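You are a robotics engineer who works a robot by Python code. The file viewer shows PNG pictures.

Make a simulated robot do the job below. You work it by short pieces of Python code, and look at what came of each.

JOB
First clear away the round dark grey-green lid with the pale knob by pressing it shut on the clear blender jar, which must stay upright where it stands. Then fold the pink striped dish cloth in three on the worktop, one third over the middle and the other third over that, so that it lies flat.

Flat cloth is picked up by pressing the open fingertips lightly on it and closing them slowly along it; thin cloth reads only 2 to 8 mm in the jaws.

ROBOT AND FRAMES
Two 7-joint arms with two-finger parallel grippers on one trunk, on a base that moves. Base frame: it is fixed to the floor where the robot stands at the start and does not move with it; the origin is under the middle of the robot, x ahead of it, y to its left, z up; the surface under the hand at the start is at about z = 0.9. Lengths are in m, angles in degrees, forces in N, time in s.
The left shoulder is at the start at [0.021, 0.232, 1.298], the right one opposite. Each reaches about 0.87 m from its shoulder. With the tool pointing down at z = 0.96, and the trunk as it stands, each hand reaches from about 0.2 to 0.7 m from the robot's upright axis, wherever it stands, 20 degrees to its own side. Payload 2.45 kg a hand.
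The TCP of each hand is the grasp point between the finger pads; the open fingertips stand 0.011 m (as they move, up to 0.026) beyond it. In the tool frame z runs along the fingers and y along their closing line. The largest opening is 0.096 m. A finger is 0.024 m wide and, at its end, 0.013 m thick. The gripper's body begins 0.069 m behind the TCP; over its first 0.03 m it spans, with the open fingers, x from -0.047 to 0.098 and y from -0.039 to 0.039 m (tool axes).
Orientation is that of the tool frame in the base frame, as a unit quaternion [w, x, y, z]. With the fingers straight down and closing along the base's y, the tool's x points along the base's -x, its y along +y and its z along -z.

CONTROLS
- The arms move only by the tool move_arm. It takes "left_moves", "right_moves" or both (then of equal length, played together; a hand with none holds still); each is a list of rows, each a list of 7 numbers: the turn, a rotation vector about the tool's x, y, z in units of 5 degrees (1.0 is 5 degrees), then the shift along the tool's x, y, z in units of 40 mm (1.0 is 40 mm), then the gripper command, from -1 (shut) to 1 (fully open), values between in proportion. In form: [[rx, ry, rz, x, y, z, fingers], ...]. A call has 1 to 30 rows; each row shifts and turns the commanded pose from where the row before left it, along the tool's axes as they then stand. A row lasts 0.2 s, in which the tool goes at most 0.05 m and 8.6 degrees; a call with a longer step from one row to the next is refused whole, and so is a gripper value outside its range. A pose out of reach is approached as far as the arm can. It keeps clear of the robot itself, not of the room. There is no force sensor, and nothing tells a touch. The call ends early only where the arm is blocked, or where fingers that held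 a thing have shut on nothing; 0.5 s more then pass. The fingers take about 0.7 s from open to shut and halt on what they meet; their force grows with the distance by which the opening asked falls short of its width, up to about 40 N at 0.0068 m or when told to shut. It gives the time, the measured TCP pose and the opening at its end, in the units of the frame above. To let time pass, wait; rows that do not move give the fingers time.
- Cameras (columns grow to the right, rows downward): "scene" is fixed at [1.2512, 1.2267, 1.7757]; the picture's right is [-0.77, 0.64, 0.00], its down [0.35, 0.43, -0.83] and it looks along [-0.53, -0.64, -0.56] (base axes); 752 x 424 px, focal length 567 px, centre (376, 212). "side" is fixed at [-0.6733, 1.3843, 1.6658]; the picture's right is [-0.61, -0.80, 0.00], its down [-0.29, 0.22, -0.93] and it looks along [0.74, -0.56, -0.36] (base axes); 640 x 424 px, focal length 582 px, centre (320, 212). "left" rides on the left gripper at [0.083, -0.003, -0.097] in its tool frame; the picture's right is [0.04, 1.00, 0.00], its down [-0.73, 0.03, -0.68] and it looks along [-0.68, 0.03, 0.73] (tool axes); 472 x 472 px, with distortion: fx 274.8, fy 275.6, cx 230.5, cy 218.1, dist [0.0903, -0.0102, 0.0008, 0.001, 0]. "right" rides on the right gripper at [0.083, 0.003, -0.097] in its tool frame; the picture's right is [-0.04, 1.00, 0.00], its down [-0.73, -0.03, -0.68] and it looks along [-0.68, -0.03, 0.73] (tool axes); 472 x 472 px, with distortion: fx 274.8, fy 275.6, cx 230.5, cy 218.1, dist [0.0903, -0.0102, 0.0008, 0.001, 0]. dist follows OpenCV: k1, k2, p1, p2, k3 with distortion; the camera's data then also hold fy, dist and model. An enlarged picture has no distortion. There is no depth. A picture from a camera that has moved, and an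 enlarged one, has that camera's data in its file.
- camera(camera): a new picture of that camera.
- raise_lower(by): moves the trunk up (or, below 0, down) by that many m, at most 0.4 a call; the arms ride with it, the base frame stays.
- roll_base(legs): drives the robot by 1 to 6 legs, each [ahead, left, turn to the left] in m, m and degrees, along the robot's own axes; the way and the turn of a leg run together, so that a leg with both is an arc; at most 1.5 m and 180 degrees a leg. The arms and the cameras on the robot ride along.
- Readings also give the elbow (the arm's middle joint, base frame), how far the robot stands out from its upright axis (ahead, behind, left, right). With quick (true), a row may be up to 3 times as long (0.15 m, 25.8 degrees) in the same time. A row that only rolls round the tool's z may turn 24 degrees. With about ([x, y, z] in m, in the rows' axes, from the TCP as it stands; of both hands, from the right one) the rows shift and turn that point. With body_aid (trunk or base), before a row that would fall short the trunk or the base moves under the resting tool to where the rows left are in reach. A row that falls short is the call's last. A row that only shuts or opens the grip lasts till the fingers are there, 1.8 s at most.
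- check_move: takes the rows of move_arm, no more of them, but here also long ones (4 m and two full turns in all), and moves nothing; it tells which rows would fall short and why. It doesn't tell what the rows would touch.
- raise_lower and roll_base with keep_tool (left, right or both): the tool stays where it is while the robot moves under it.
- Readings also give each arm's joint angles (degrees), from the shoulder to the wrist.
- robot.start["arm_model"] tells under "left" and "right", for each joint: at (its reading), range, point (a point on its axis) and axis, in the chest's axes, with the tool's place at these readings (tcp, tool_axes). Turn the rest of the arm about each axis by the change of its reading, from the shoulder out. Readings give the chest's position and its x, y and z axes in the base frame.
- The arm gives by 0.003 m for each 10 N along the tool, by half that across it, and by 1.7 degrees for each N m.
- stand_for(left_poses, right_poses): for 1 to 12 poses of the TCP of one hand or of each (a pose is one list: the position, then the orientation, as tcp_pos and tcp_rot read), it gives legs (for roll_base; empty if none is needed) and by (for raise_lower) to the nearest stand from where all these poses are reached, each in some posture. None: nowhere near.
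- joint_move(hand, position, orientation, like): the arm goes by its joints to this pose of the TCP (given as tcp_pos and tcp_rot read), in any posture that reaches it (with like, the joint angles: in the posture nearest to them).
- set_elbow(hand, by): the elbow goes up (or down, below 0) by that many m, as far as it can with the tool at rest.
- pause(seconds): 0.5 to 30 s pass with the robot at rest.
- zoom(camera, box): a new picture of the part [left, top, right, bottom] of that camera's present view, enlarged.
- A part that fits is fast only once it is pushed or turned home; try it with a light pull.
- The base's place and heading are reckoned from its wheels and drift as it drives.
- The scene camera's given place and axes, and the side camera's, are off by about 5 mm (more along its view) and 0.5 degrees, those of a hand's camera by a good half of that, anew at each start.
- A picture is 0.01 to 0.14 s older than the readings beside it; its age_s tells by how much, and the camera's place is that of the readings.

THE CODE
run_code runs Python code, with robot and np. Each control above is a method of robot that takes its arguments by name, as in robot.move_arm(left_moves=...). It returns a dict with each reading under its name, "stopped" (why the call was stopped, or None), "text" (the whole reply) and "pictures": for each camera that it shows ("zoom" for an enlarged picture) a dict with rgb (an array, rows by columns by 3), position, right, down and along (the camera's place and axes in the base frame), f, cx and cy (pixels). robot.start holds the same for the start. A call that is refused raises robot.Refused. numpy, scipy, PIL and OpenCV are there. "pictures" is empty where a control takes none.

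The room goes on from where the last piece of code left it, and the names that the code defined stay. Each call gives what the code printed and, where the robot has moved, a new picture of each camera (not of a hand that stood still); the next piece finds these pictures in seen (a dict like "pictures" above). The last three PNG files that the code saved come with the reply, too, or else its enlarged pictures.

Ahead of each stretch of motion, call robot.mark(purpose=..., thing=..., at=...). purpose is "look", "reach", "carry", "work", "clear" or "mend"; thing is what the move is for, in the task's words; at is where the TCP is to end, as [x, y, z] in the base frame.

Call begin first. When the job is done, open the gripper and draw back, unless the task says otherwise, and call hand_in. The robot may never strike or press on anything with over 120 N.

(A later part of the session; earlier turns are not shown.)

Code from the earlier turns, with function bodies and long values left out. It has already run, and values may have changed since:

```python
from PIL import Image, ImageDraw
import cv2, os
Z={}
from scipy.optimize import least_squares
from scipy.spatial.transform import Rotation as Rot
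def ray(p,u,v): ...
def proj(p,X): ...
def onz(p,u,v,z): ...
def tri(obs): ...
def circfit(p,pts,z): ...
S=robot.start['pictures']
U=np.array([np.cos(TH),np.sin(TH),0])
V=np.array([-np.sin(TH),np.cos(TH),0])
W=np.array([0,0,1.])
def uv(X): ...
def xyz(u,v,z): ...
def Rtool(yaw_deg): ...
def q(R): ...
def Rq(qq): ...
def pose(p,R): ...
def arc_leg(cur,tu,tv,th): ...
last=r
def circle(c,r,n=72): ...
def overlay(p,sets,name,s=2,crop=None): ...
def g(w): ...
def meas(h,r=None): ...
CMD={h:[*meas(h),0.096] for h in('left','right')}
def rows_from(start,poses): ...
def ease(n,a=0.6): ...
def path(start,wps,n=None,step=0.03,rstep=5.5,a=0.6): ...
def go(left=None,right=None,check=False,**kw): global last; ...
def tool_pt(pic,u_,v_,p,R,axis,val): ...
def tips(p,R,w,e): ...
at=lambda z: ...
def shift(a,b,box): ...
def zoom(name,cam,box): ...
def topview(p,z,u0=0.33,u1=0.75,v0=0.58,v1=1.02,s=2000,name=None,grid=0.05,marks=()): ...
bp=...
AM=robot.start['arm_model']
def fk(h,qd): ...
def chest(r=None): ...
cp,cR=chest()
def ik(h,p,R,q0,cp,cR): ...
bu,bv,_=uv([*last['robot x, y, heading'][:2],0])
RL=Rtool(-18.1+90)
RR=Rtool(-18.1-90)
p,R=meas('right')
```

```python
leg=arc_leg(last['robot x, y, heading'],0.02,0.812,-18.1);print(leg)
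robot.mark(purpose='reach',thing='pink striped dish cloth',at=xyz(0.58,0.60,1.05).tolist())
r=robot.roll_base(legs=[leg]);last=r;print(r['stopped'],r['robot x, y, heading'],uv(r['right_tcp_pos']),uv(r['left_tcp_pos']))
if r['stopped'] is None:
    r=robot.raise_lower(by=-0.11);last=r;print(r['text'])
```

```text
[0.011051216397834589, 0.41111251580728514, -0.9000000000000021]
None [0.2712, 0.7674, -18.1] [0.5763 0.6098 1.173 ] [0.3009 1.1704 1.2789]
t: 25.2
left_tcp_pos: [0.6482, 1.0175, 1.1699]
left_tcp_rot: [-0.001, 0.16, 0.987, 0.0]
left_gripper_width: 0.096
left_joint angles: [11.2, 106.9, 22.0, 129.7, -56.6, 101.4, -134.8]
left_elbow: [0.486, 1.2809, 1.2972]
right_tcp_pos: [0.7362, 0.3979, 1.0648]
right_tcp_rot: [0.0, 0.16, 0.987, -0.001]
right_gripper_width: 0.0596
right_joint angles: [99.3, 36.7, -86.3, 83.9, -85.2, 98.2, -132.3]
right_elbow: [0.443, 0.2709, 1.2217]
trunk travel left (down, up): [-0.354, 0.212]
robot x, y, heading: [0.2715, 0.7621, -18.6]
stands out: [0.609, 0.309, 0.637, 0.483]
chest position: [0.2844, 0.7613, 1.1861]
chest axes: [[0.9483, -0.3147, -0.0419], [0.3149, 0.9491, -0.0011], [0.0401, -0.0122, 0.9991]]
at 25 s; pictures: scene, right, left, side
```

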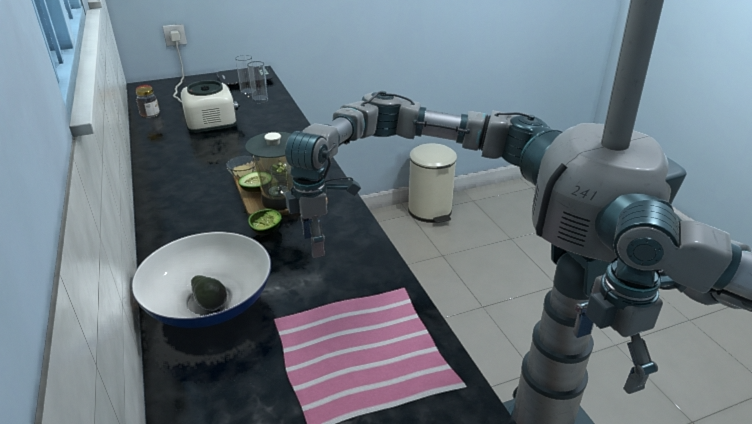

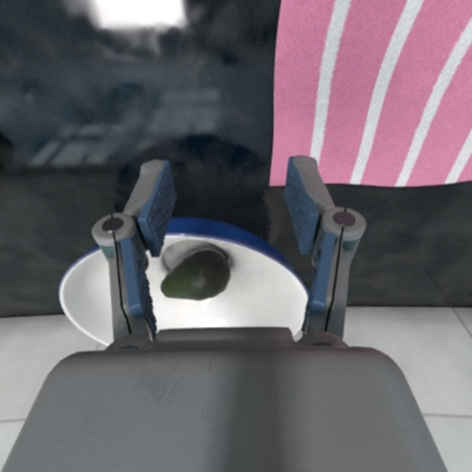

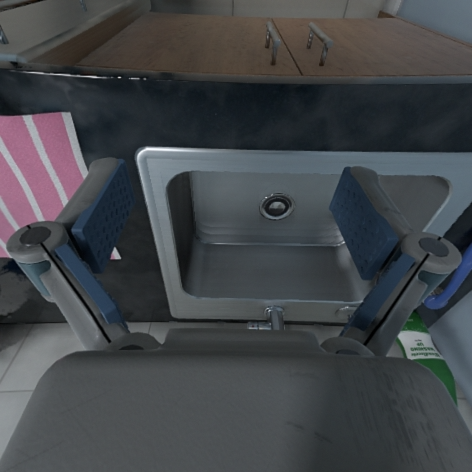

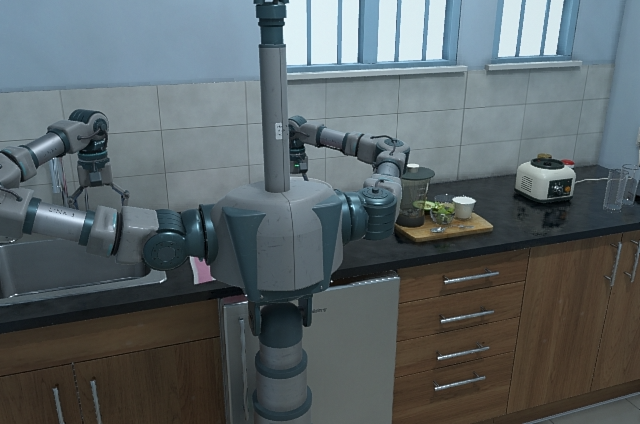

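```python
S2=dict(seen)
print('B',uv(onz(S2['right'],269.5,186,0.897)),'D',uv(onz(S2['left'],70,112,0.897)),'C',uv(onz(S2['left'],121,259,0.897)))
cp,cR=chest()
CMD={h:[*meas(h),w] for h,w in(('left',0.096),('right',0.06))}
ql,e=ik('left',xyz(0.40,0.938,1.05),RL,np.array([95,65,-85,120,-85,98,-45.]),cp,cR);print(ql,e)
q0=np.array(last['left_joint angles'])
for t in np.linspace(0,1,9):
    a,b,pts=fk('left',q0+(ql-q0)*t);print(uv(cp+cR.apply(a)),uv((cR*b).apply([0,0,1])),uv(cp+cR.apply(pts[3])))
def lean(R,deg): # wrist moves to +u for deg>0
    return Rot.from_rotvec(V*np.radians(deg))*R
for h,R_,v_ in(('left',RL,0.938),('right',RR,0.685)):
    for u_,l_ in((0.40,0),(0.665,0),(0.58,15),(0.58,20),(0.58,25),(0.58,30),(0.49,-40)):
        Rr=lean(R_,l_);tip=xyz(u_,v_,0.90)
        qq,e=ik(h,tip-Rr.apply([0,0,0.026]),Rr,np.array([95,40,-90,90,-85,90,-45.]),cp,cR);print(h,u_,l_,qq.round(0),round(e,1))
```

```text
B [0.6878 0.6479 0.897 ] D [0.3772 0.958  0.897 ] C [0.6826 0.9515 0.897 ]
[ 98.6465  41.6634 -84.4599 122.6976 -80.612   95.5541  -8.0069] 0.0018518791542863355
[0.297  1.1651 1.1741] [ 0.002  -0.0005 -1.    ] [0.0631 1.3662 1.3011]
[0.3065 1.1729 1.1477] [ 0.0153 -0.1291 -0.9915] [0.0615 1.3797 1.251 ]
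[0.3221 1.1627 1.1203] [ 0.0145 -0.2414 -0.9703] [0.078  1.3844 1.2039]
[0.3417 1.1359 1.0968] [-0.0039 -0.3231 -0.9464] [0.1104 1.3801 1.1661]
[0.3614 1.0962 1.0798] [-0.0358 -0.3618 -0.9315] [0.1542 1.367  1.1425]
[0.3774 1.0496 1.0691] [-0.0687 -0.3493 -0.9345] [0.2039 1.3459 1.1364]
[0.3877 1.003  1.0623] [-0.0846 -0.2821 -0.9557] [0.253  1.3178 1.1487]
[0.3939 0.9637 1.0562] [-0.0655 -0.1627 -0.9845] [0.2955 1.2839 1.1779]
[0.4   0.938 1.05 ] [-0. -0. -1.] [0.3263 1.2455 1.2211]
left 0.4 0 [ 87.  42. -94. 123. -97.  86.  -8.] 0.0
left 0.665 0 [ 89.  14. -94.  49. -90.  84. -55.] 0.0
left 0.58 15 [ 88.  19. -93.  60. -82.  95. -49.] 0.0
left 0.58 20 [ 87.  15. -92.  51. -80. 100. -53.] 0.0
left 0.58 25 [ 86.  10. -92.  41. -79. 105. -58.] 0.0
left 0.58 30 [ 85.   2. -91.  23. -81. 111. -68.] 0.0
left 0.49 -40 [  75.   43.  -94.  132. -150.   87.    2.] 0.0
right 0.4 0 [ 87.  40. -94. 123. -97.  86.  -8.] 0.0
right 0.665 0 [ 89.  13. -94.  48. -90.  84. -55.] 0.0
right 0.58 15 [ 88.  18. -93.  59. -82.  95. -49.] 0.0
right 0.58 20 [ 87.  14. -92.  50. -80. 100. -53.] 0.0
right 0.58 25 [ 86.   9. -92.  39. -79. 105. -59.] 0.0
right 0.58 30 [ 85.  -2. -91.  17. -82. 111. -70.] 0.1
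right 0.49 -40 [  75.   42.  -94.  131. -149.   88.    2.] 0.0
at 25 s; pictures: none, as the robot has not moved
```

```python
boxes=[[235,0,315,80],[235,60,315,140],[235,120,315,200],[325,145,405,225],[392,145,472,225]]
E=[]
for i,b in enumerate(boxes):
    p=zoom('e%d'%i,'right',b);im=p['rgb'].astype(float)[...,0];im=cv2.GaussianBlur(im,(0,0),1.0)
    pts=[]
    if i<3:
        for y in range(5,467):
            gx=np.gradient(im[y]);x=np.argmax(gx[50:290])+50
            if gx[x]>15:
                w=np.clip(gx[x-3:x+4],0,None);pts.append(((w*np.arange(x-3,x+4)).sum()/w.sum()+.5,y+.5))
    else:
        for x in range(5,467):
            gy=-np.gradient(im[:,x]);y=np.argmax(gy[150:330])+150
            if gy[y]>15:
                w=np.clip(gy[y-3:y+4],0,None);pts.append((x+.5,(w*np.arange(y-3,y+4)).sum()/w.sum()+.5))
    E.append(np.array([uv(onz(p,a,b_,0.897)) for a,b_ in pts]))
from scipy.ndimage import gaussian_filter1d
im=Image.new('RGB',(1400,900),'white');d=ImageDraw.Draw(im)
for i,e in enumerate(E):
    a,b_=(e[:,0],e[:,1]) if i<3 else (e[:,1],e[:,0])
    sl=gaussian_filter1d(b_,5,order=1)/gaussian_filter1d(a,5,order=1)
    x0=0.5 if i<3 else 0.68;y0=225 if i<3 else 675
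    d.line([((x-x0)*7000,y0-s*1200) for x,s in zip(a[12:-12],sl[12:-12])],fill=['red','blue','green'][i%3])
for k in range(21): d.line([k*70,0,k*70,900],fill=(220,220,220))
im.save('o1.png');overlay(Z['e2'],[],'o2.png')
```

```text
at 25 s; pictures: o1.png, o2.png
```

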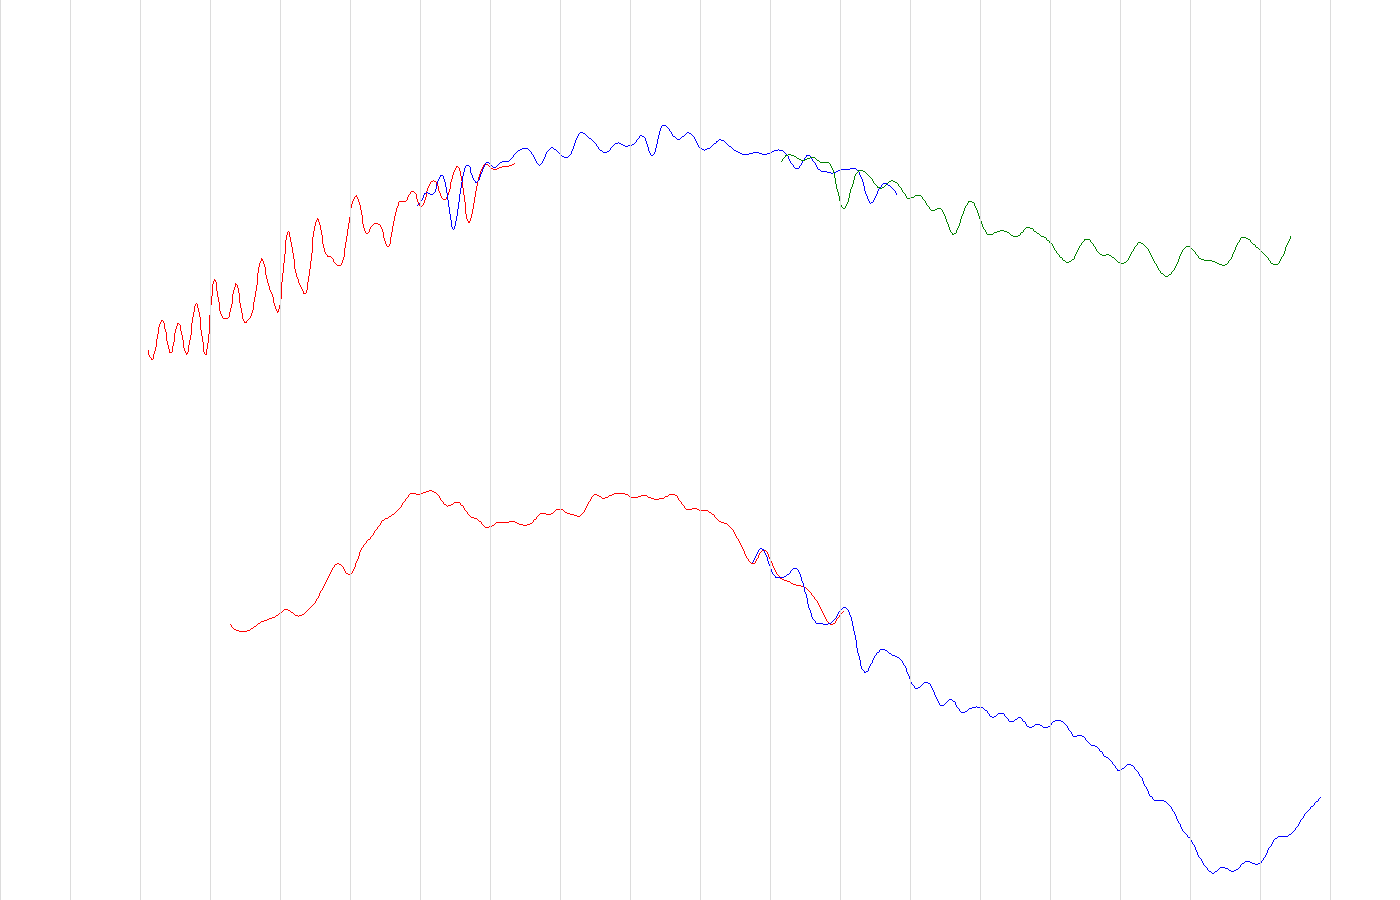

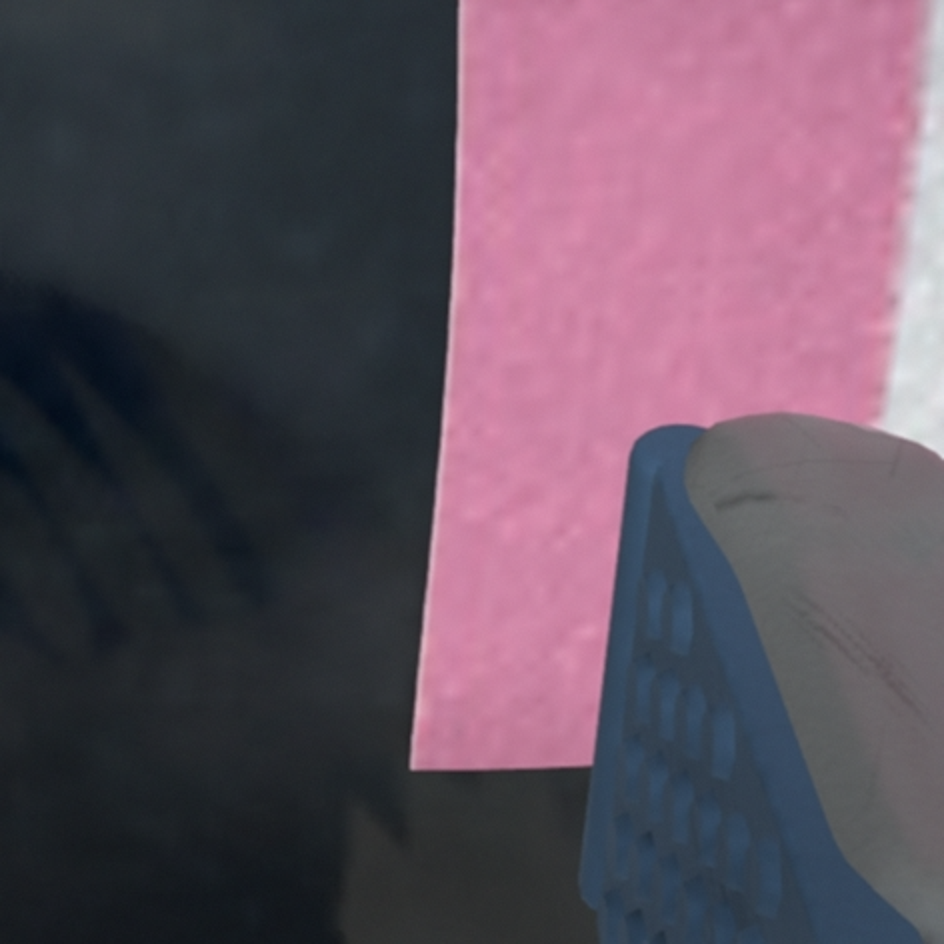

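```python
cam_tool=dict(position=np.array([0.083,0.003,-0.097]),**{k:Rq(robot.start['right_tcp_rot']).inv().apply(S['right'][k]) for k in('right','down','along')},**{k:S['right'][k] for k in('f','fy','cx','cy','dist')})
pins={0.096:[(46,251),(414,241)],0.075:[(87,233),(370,225)],0.0596:[(113,224),(344,217)],0.0419:[(141,218),(315,213)]}
for w,ps in pins.items(): print(w,[tool_pt(cam_tool,*a,np.zeros(3),Rot.identity(),0,0.0135) for a in ps])
tl=xyz(0.40,0.934,1.01)
ql,e=ik('left',tl,RL,np.array([98,42,-90,120,-85,92,-8.]),cp,cR);print(ql,e)
robot.mark(purpose='reach',thing='pink striped dish cloth, near left corner',at=xyz(0.40,0.934,0.922).tolist())
r=robot.joint_move(hand='left',position=tl.tolist(),orientation=[float(a) for a in q(RL)],like=ql.tolist());last=r
print(r['stopped'],r['t'],uv(r['left_tcp_pos']),r['left_joint angles'])
CMD['left']=[tl,RL,0.096]
pl=path(CMD['left'],[(xyz(0.40,0.934,0.955),RL,0.05)],n=15)
pr=path(CMD['right'],[(xyz(0.43,0.668,1.0),Rtool(-18.1-72),0.052),(xyz(0.40,0.679,0.955),RR,0.05)],n=15)
c=go(left=pl,right=pr,check=True)
```

```text
0.096 [array([ 0.0135, -0.061 , -0.0348]), array([ 0.0135,  0.059 , -0.035 ])]
0.075 [array([ 0.0135, -0.0508, -0.0271]), array([ 0.0135,  0.0486, -0.0273])]
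0.0596 [array([ 0.0135, -0.043 , -0.0228]), array([ 0.0135,  0.0413, -0.0228])]
0.0419 [array([ 0.0135, -0.0335, -0.02  ]), array([ 0.0135,  0.0317, -0.0202])]
[ 97.0556  41.3757 -89.9533 123.5831 -85.1758  90.6307  -7.4972] 0.0001413973359961972
None 28.7 [0.4009 0.9331 1.0092] [95.5, 41.1, -87.9, 124.0, -85.7, 92.3, -6.8]
every row is in reach
at 29 s; pictures: scene, left, side
```

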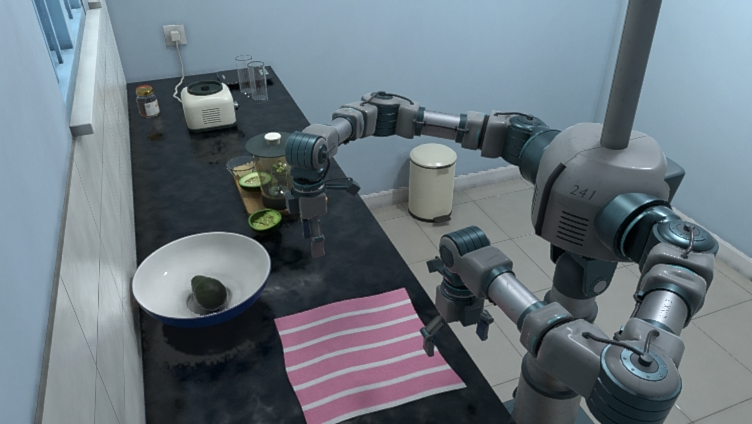

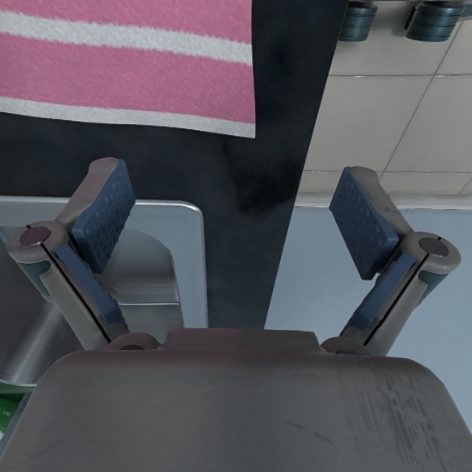

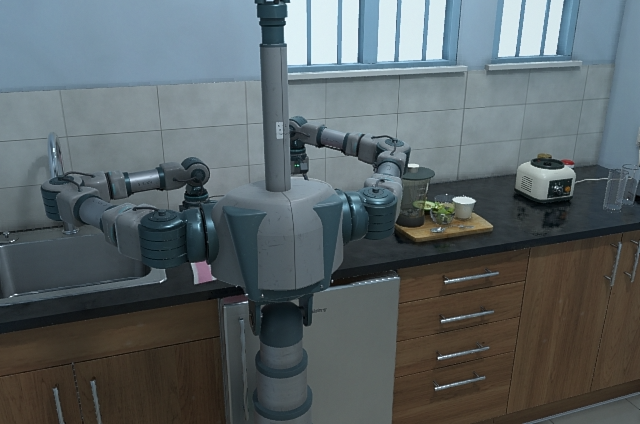

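```python
def ext(w): return 0.011+0.055*(np.sqrt(1-((w/2-0.010)/0.055)**2)-0.723)
zoom('lD0','left',[195,78,315,198])
robot.mark(purpose='reach',thing='pink striped dish cloth, near corners',at=xyz(0.40,0.679,0.922).tolist())
r=go(left=pl,right=pr)
zoom('lD1','left',[130,70,350,290]);zoom('rA1','right',[110,70,330,290])
Image.fromarray(np.hstack([Z[k]['rgb'] for k in('lD0','lD1','rA1')])).save('o1.png')
zoom('sc1','scene',[370,250,500,400]);overlay(Z['sc1'],[],'o2.png')
```

```text
left pos [0.6707 0.7632 0.9562] uv [0.4004 0.9338 0.9562] err [ 0.0003 -0.0003  0.0012] rot err [-0.19 -0.13 -0.13] w 0.0503 q [90.5, 41.4, -92.2, 124.4, -93.3, 87.9, -6.8]
right pos [0.5925 0.5233 0.9537] uv [0.4006 0.6815 0.9537] err [ 0.0013  0.0022 -0.0013] rot err [0.19 0.13 0.28] w 0.0504 q [91.0, 41.7, -93.0, 124.1, -93.0, 87.3, -8.0]
t 32.7 stopped None chest [0.2844, 0.76, 1.1859] base [0.2714, 0.7621, -18.6]
at 33 s; pictures: scene, right, left, side, o1.png, o2.png
```

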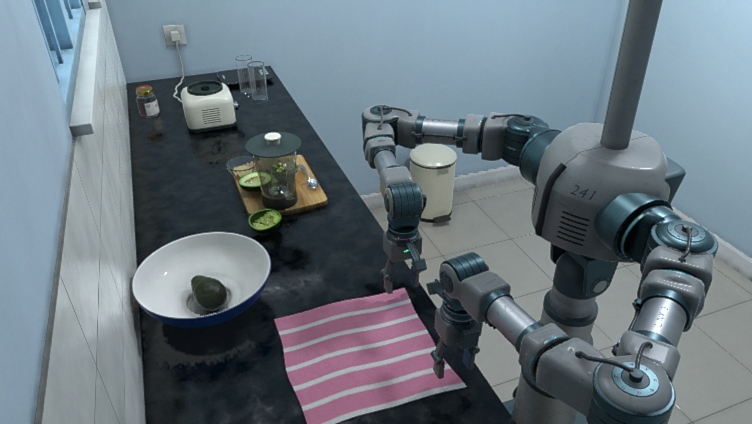

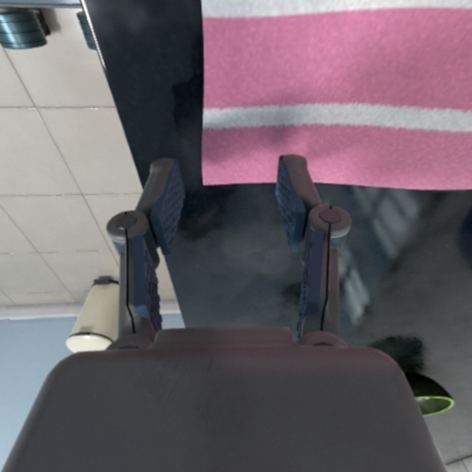

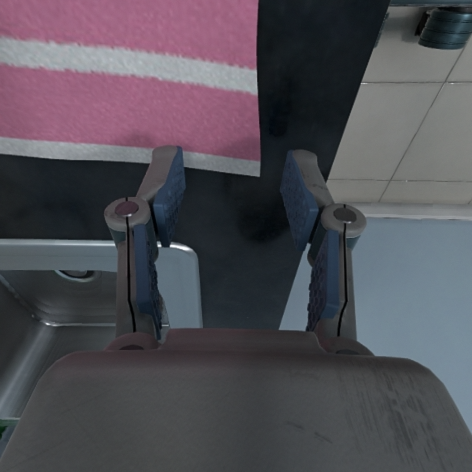

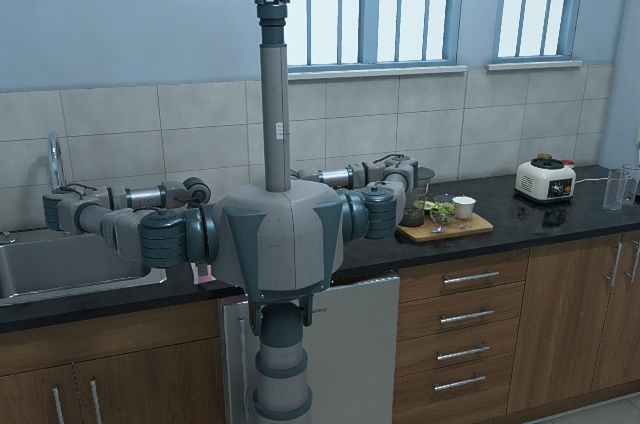

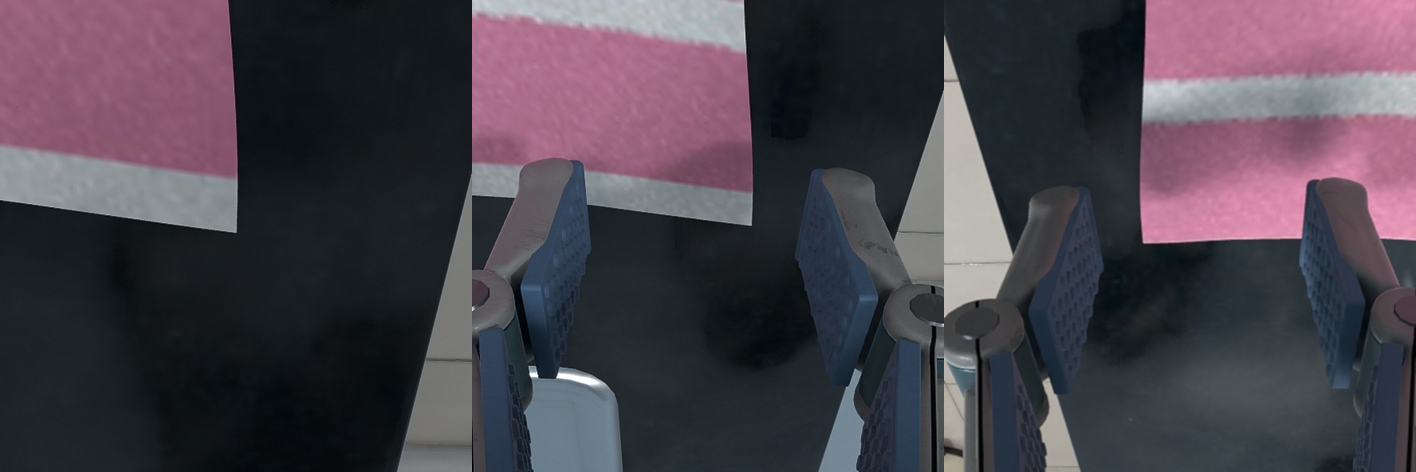

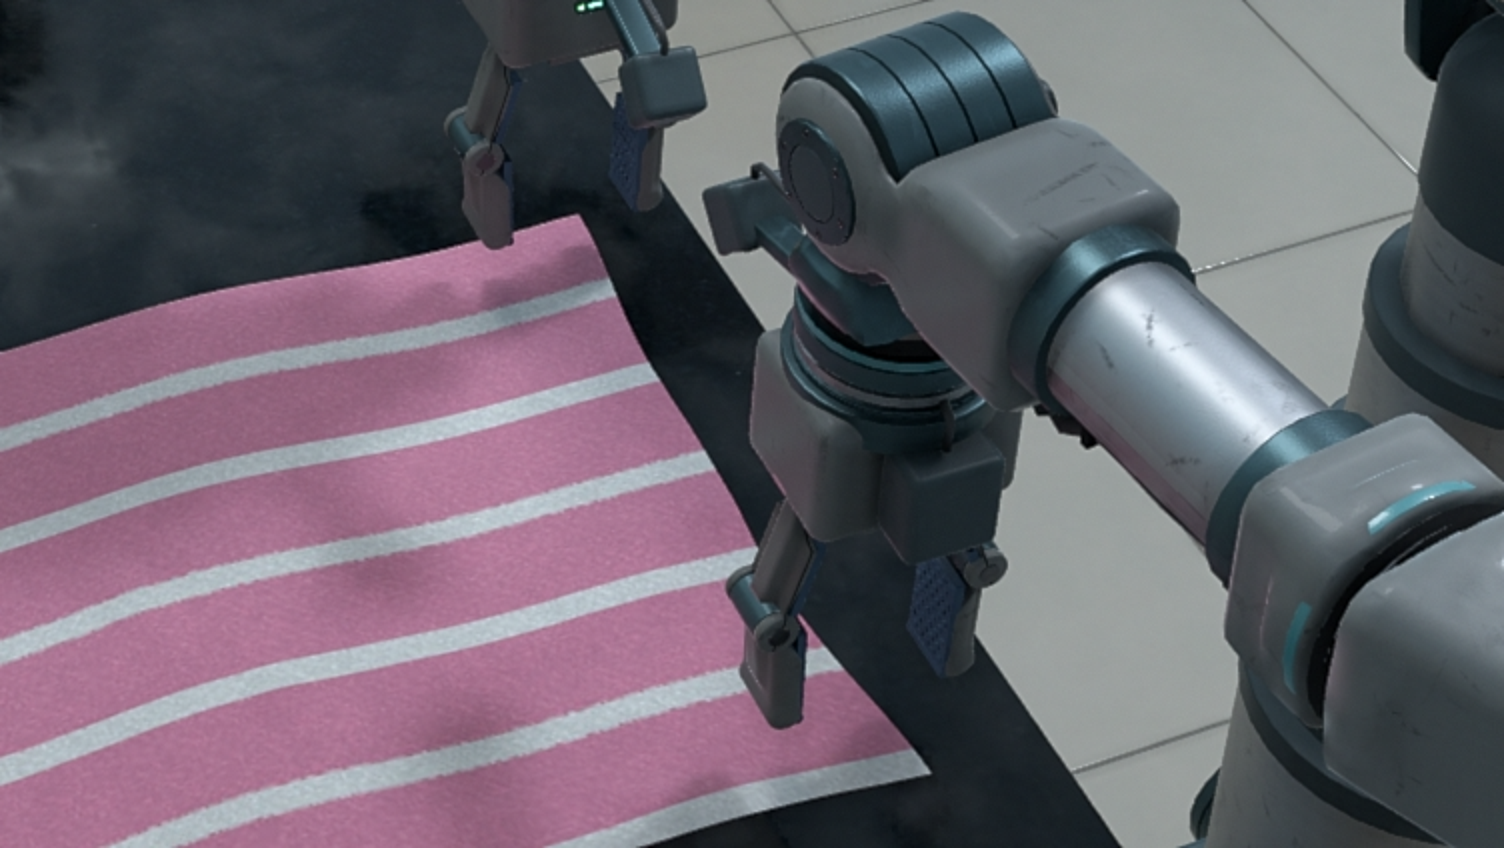

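```python
X,res=tri([(Z['lD0'],237,233),(Z['lD1'],280,225.5),(S2['left'],70,112)]);print('D',uv(X),res)
for z in(0.894,0.897,0.90): print(z,'D',uv(onz(Z['lD1'],280,225.5,z)),uv(onz(Z['lD0'],237,233,z)),'A',uv(onz(Z['rA1'],198.5,243,z)))
def cam_in_tool(h,pic):
    R0_=Rq(robot.start[h+'_tcp_rot']).inv();d=dict(pic);d['position']=np.array([0.083,0.003 if h=='right' else -0.003,-0.097])
    sg=1 if h=='right' else -1
    d['right']=np.array([-0.04*sg,0.9992,0]);d['along']=np.array([-0.6781,-0.0272*sg,0.7345]);d['down']=np.cross(d['along'],d['right']);return d
I=Rot.identity();O=np.zeros(3)
for h,k,pts in(('left','lD1',[((110,163),-1),((119,248),-1),((69,288),-1),((83,377),-1),((340,172),1),((323,258),1),((388,299),1),((361,386),1)]),('right','rA1',[((143,189),-1),((159,268),-1),((102,310),-1),((123,392),-1),((363,182),1),((356,261),1),((402,302),1),((390,387),1)])):
    for a,s in pts: print(h,tool_pt(cam_in_tool(h,Z[k]),*a,O,I,1,s*0.0252))
for z in (0.897,):
    print([uv(onz(Z['lD1'],*a,z)) for a in((272,0),(276,80),(280,160))]);print([uv(onz(Z['rA1'],*a,z)) for a in((201,0),(199,80),(196,170))])
```

```text
D [0.38   0.9572 0.8946] [array([-0.0011,  0.0002,  0.0001]), array([-0.0007, -0.0004, -0.0003]), array([0.0018, 0.0002, 0.0003])]
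0.894 D [0.3804 0.9585 0.894 ] [0.3811 0.9576 0.894 ] A [0.3786 0.651  0.894 ]
0.897 D [0.3808 0.9565 0.897 ] [0.3815 0.9561 0.897 ] A [0.379  0.6532 0.897 ]
0.9 D [0.3813 0.9545 0.9   ] [0.3818 0.9546 0.9   ] A [0.3795 0.6553 0.9   ]
left [ 0.0128 -0.0252  0.0308]
left [-0.0135 -0.0252  0.0331]
left [ 0.017  -0.0252 -0.0197]
left [-0.005  -0.0252 -0.0202]
left [0.0215 0.0252 0.0147]
left [-0.0007  0.0252  0.0144]
left [ 0.0247  0.0252 -0.0291]
left [ 0.0048  0.0252 -0.0291]
right [ 0.0148 -0.0252  0.0192]
right [-0.0079 -0.0252  0.0198]
right [ 0.0182 -0.0252 -0.0244]
right [-0.0009 -0.0252 -0.0258]
right [0.0081 0.0252 0.0303]
right [-0.0157  0.0252  0.0303]
right [ 0.0133  0.0252 -0.0191]
right [-0.0077  0.0252 -0.0205]
[array([0.3898, 0.8926, 0.897 ]), array([0.3868, 0.9115, 0.897 ]), array([0.3833, 0.9342, 0.897 ])]
[array([0.3866, 0.7229, 0.897 ]), array([0.3842, 0.7042, 0.897 ]), array([0.3808, 0.6786, 0.897 ])]
at 33 s; pictures: none, as the robot has not moved
```

```python
LU,LV,RU,RV=0.4075,0.936,0.404,0.677
zt=0.900+ext(0.05);print(zt)
robot.mark(purpose='reach',thing='pink striped dish cloth, near corners',at=xyz(RU,RV,zt).tolist())
pl=path(CMD['left'],[(xyz(LU,LV,zt+0.01),RL,0.05),(xyz(LU,LV,zt),RL,0.05)],n=4,a=1)
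pr=path(CMD['right'],[(xyz(RU,RV,zt+0.01),RR,0.05),(xyz(RU,RV,zt),RR,0.05)],n=4,a=1)
r=go(left=pl,right=pr)
NV=[0]
def views(box=(130,70,340,280),sc=(380,270,490,400)):
    NV[0]+=1;k=NV[0]
    zoom('L%d'%k,'left',box);zoom('R%d'%k,'right',box)
    a=np.hstack([Z['L%d'%k]['rgb'],Z['R%d'%k]['rgb']]);a=(255*(a/255.)**0.7).astype(np.uint8)
    Image.fromarray(a).resize((1416,708),Image.BICUBIC).save('o1.png')
    zoom('S%d'%k,'scene',sc);a=(255*(Z['S%d'%k]['rgb']/255.)**0.8).astype(np.uint8);Image.fromarray(a).resize((1316,742),Image.BICUBIC).save('o2.png');print('view',k)
views()
zoom('sd','side',[175,245,245,295]);overlay(Z['sd'],[],'o3.png')
```

```text
0.9241500262212918
left pos [0.6782 0.7633 0.9257] uv [0.4075 0.9362 0.9257] err [0.0001 0.0002 0.0015] rot err [-0.12 -0.23 -0.13] w 0.0503 q [87.5, 41.2, -94.1, 122.5, -97.4, 85.7, -8.2]
right pos [0.5959 0.5188 0.9243] uv [0.4052 0.6783 0.9243] err [0.0016 0.0008 0.0001] rot err [-0.14 -0.39  0.28] w 0.0506 q [88.0, 41.5, -94.8, 122.8, -97.2, 85.3, -8.9]
t 33.8 stopped None chest [0.283, 0.7598, 1.1851] base [0.2715, 0.7621, -18.6]
view 1
at 34 s; pictures: scene, right, left, side, o1.png, o2.png, o3.png
```

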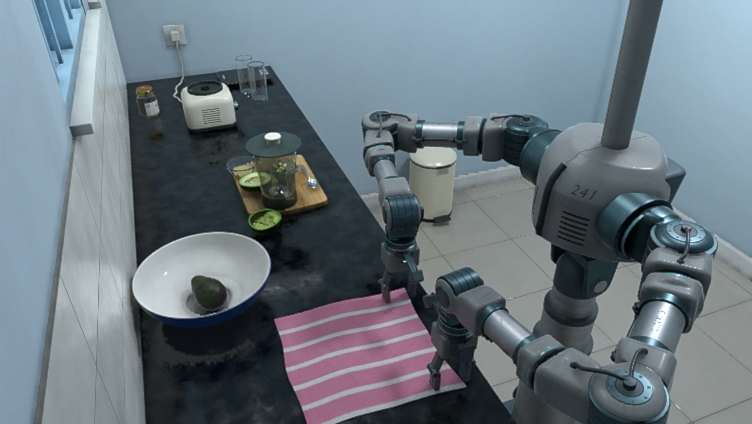

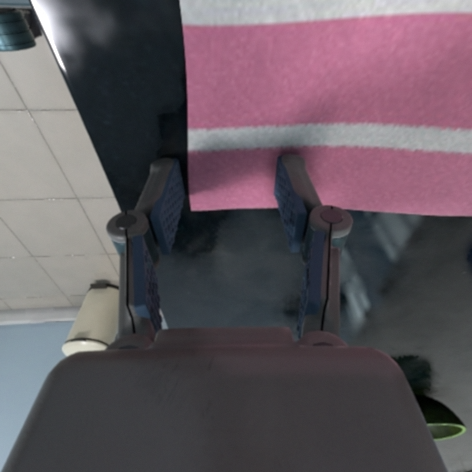

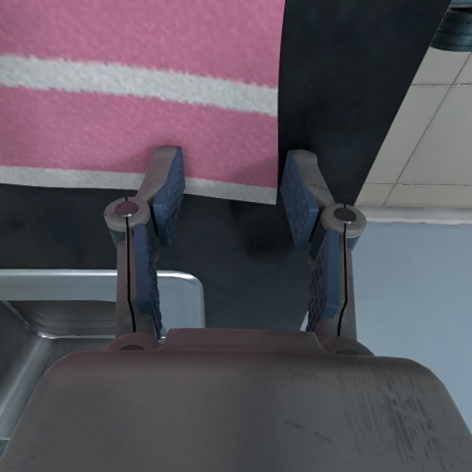

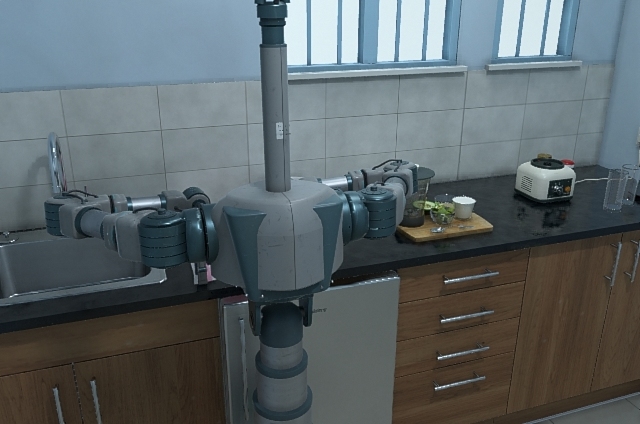

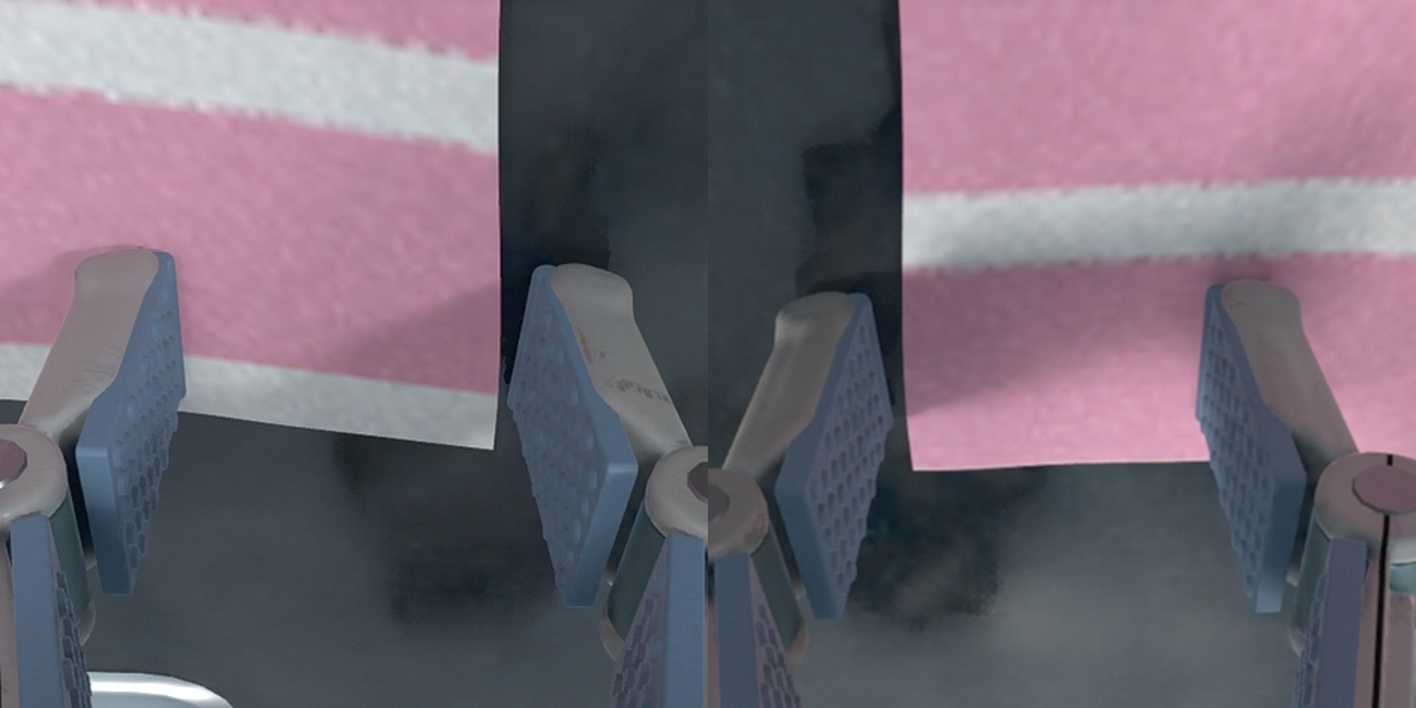

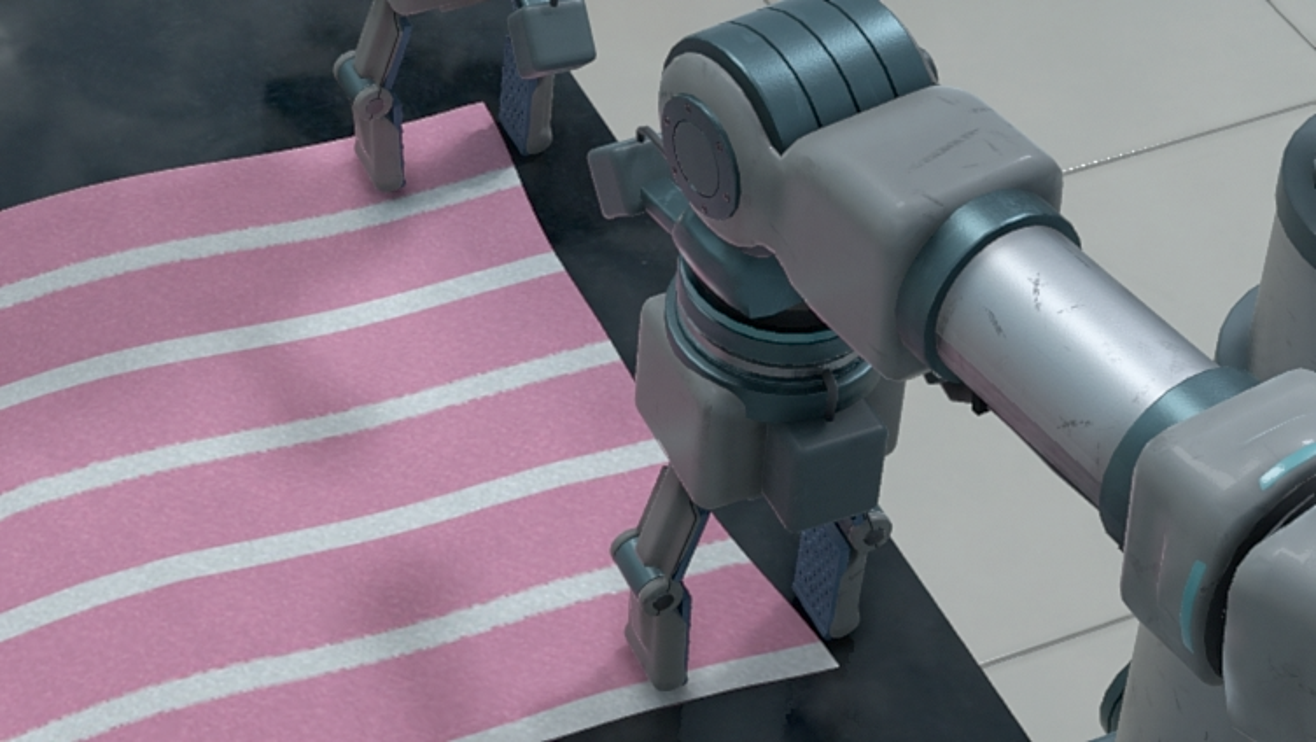

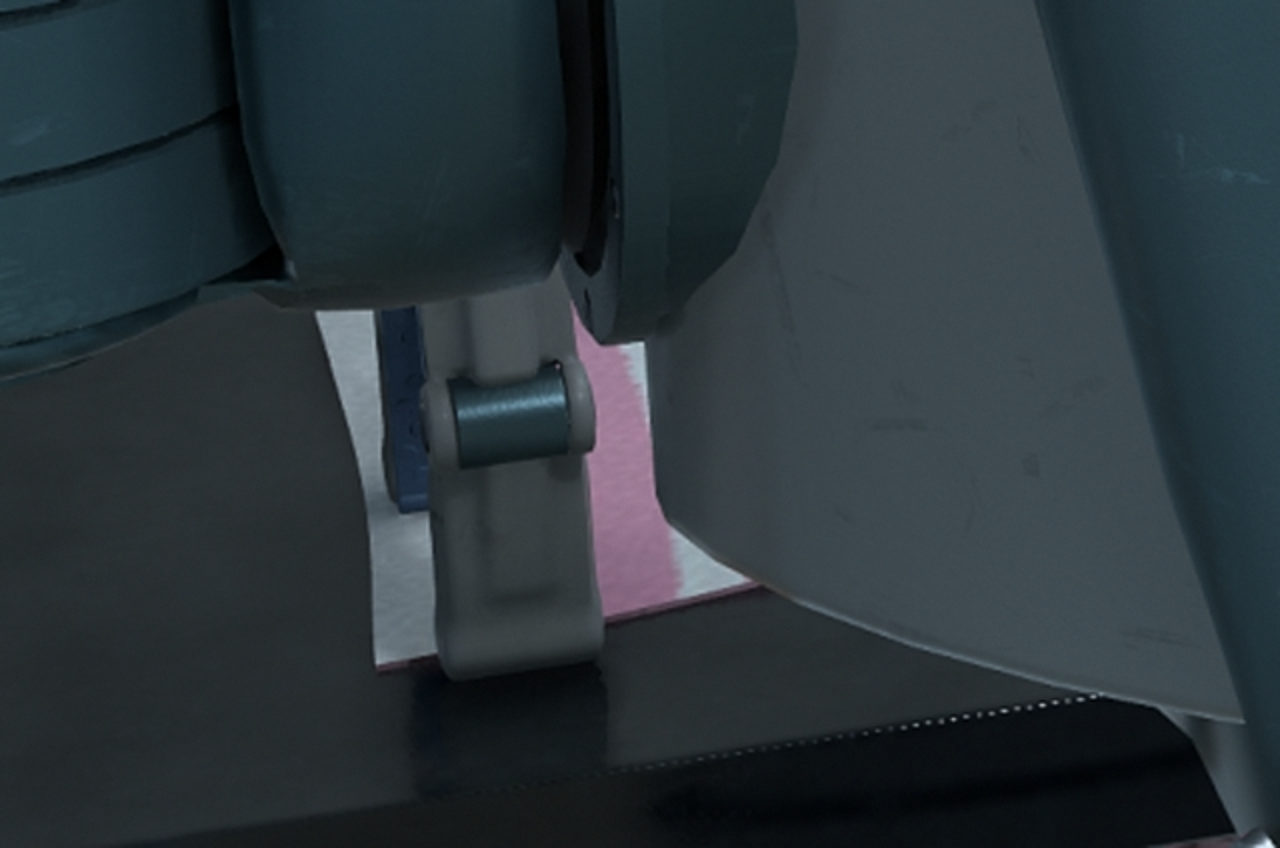

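```python
ZS=0.8985
def pinch(uB,v,R_,ws,sg=1,zs=None): # inner finger face stays at uB
    zs=ZS if zs is None else zs
    return [(xyz(uB-sg*w/2,v,zs+ext(w)),R_,w) for w in ws]
ws=[0.05,0.046,0.042,0.038,0.034]
robot.mark(purpose='reach',thing='pink striped dish cloth, near corners',at=xyz(RU+0.025,RV,0.924).tolist())
r=go(left=pinch(LU+0.025,LV,RL,ws),right=pinch(RU+0.025,RV,RR,ws))
views()
zoom('sd','side',[175,245,245,295]);overlay(Z['sd'],[],'o3.png',s=1)
```

```text
left pos [0.6849 0.7595 0.9277] uv [0.415  0.9347 0.9277] err [-0.0008 -0.0011  0.0034] rot err [ 0.13 -0.19 -0.2 ] w 0.033 q [87.7, 40.4, -93.9, 120.5, -96.9, 86.1, -9.5]
right pos [0.6028 0.5176 0.9265] uv [0.4122 0.6793 0.9265] err [0.0009 0.0021 0.0022] rot err [-0.05 -0.32  0.28] w 0.033 q [88.1, 41.3, -94.5, 121.3, -96.9, 85.2, -10.1]
t 35.3 stopped None chest [0.2833, 0.7602, 1.1857] base [0.2714, 0.7622, -18.5]
view 2
at 35 s; pictures: scene, right, left, side, o1.png, o2.png, o3.png
```

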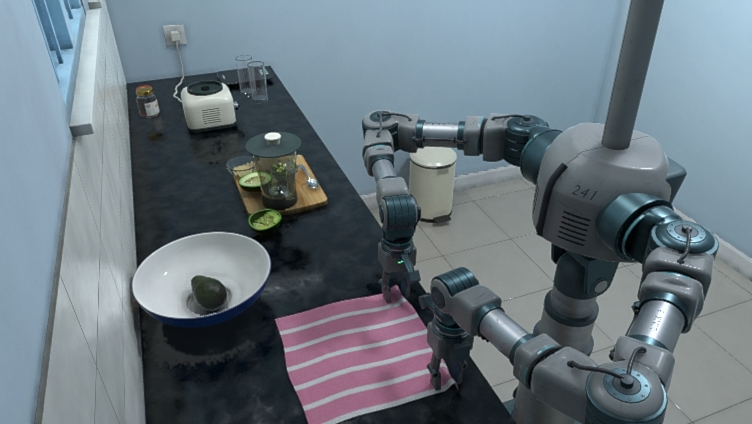

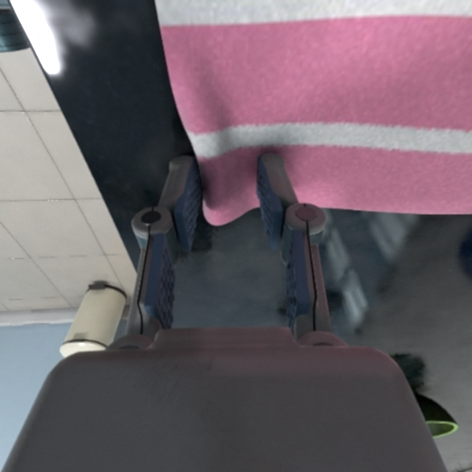

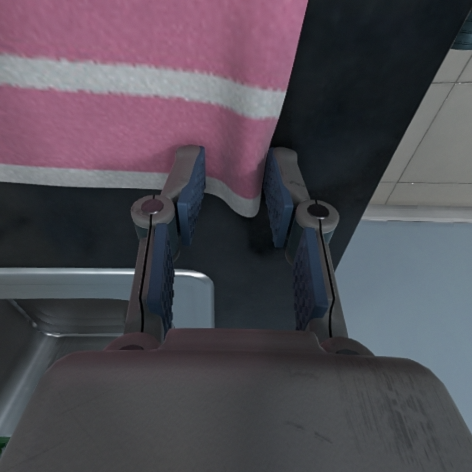

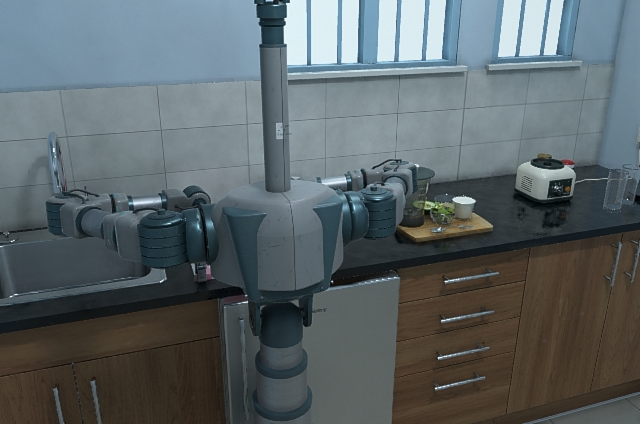

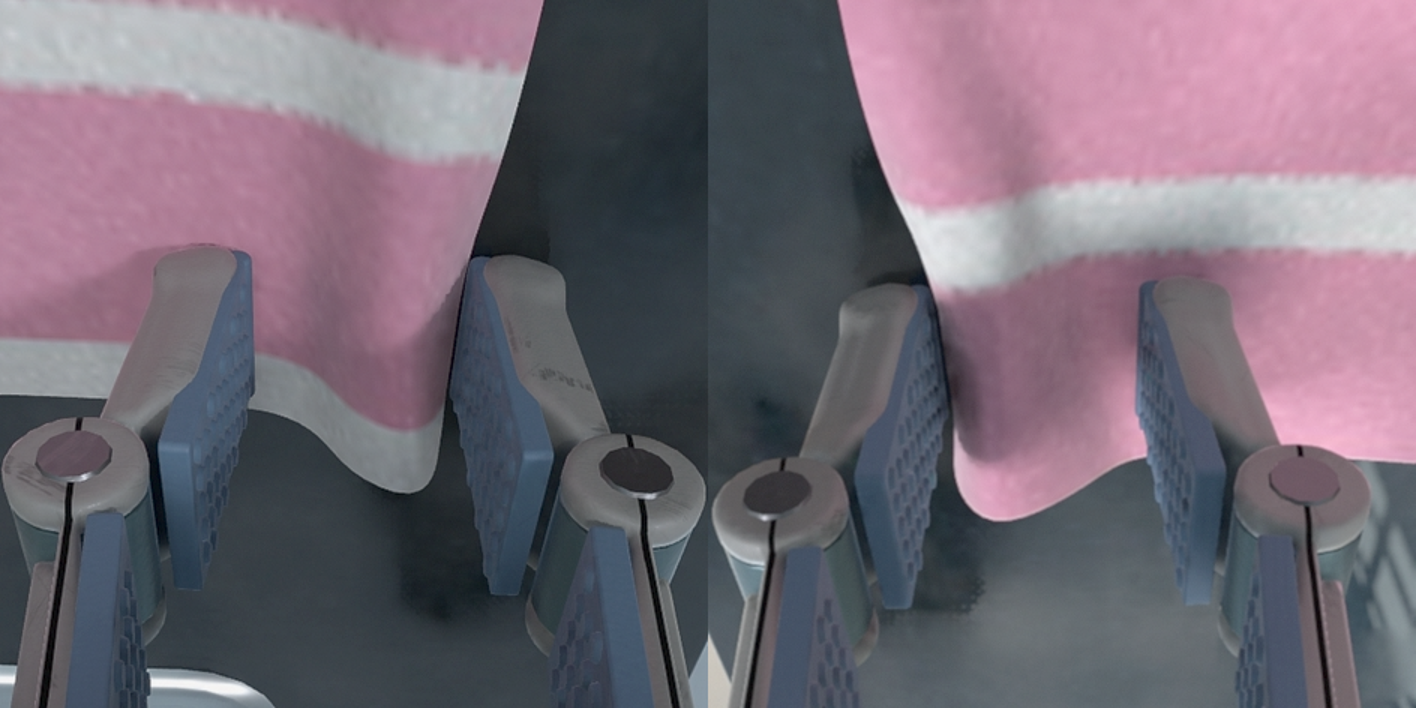

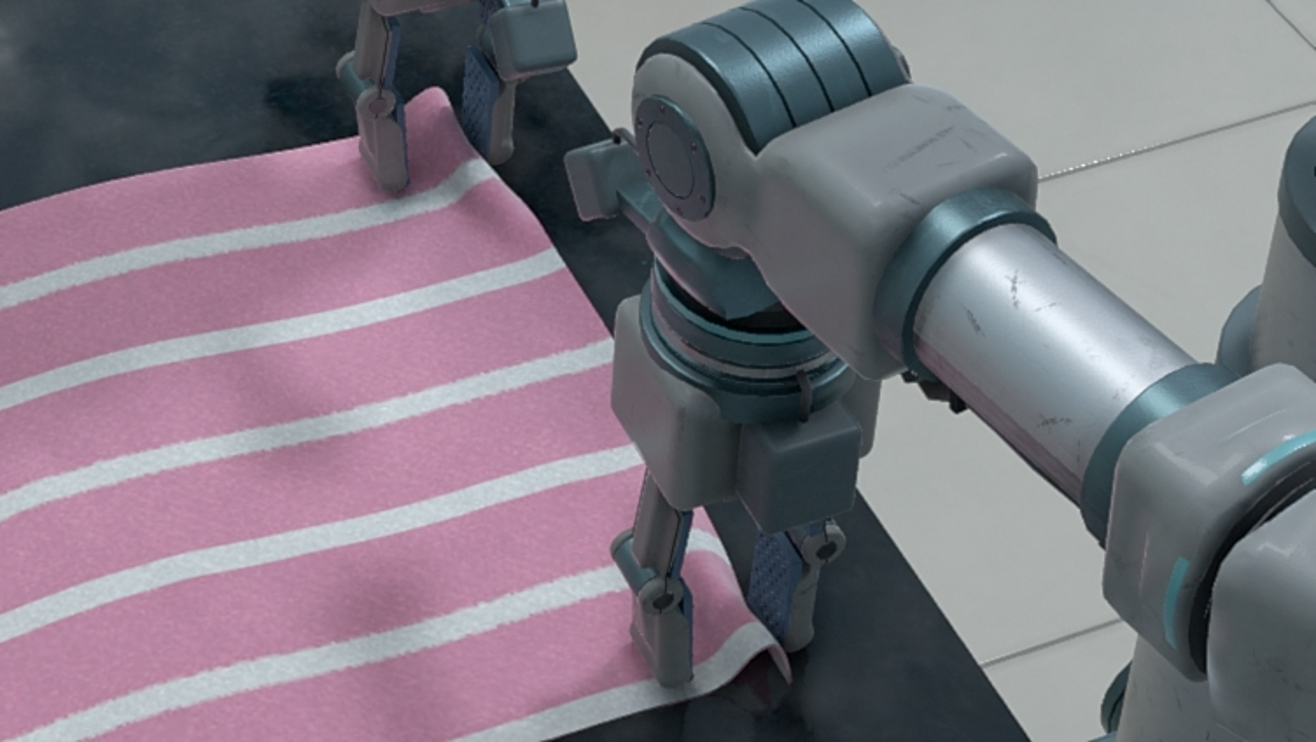

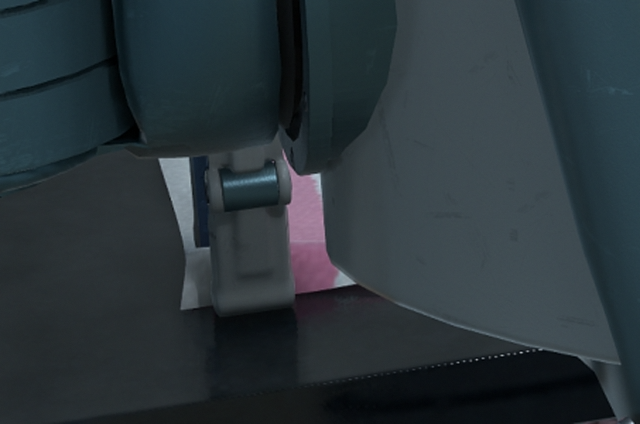

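```python
ws=[0.029,0.024,0.019,0.014,0.007,0.0,0.0]
r=go(left=pinch(LU+0.025,LV,RL,ws,zs=0.899),right=pinch(RU+0.025,RV,RR,ws,zs=0.899))
views()
```

```text
left pos [0.6997 0.7564 0.9266] uv [0.4301 0.9364 0.9266] err [-0.0022  0.0011  0.0023] rot err [ 0.25  0.04 -0.29] w 0.0027 q [87.6, 39.7, -93.5, 116.9, -96.1, 86.0, -12.5]
right pos [0.617  0.5129 0.9267] uv [0.4271 0.6792 0.9267] err [-0.0011  0.0027  0.0024] rot err [-0.08 -0.48 -0.04] w 0.0073 q [88.0, 40.5, -94.2, 118.1, -96.5, 85.2, -12.2]
t 36.8 stopped None chest [0.2817, 0.7608, 1.1863] base [0.2714, 0.7622, -18.6]
view 3
at 37 s; pictures: scene, right, left, side, o1.png, o2.png
```

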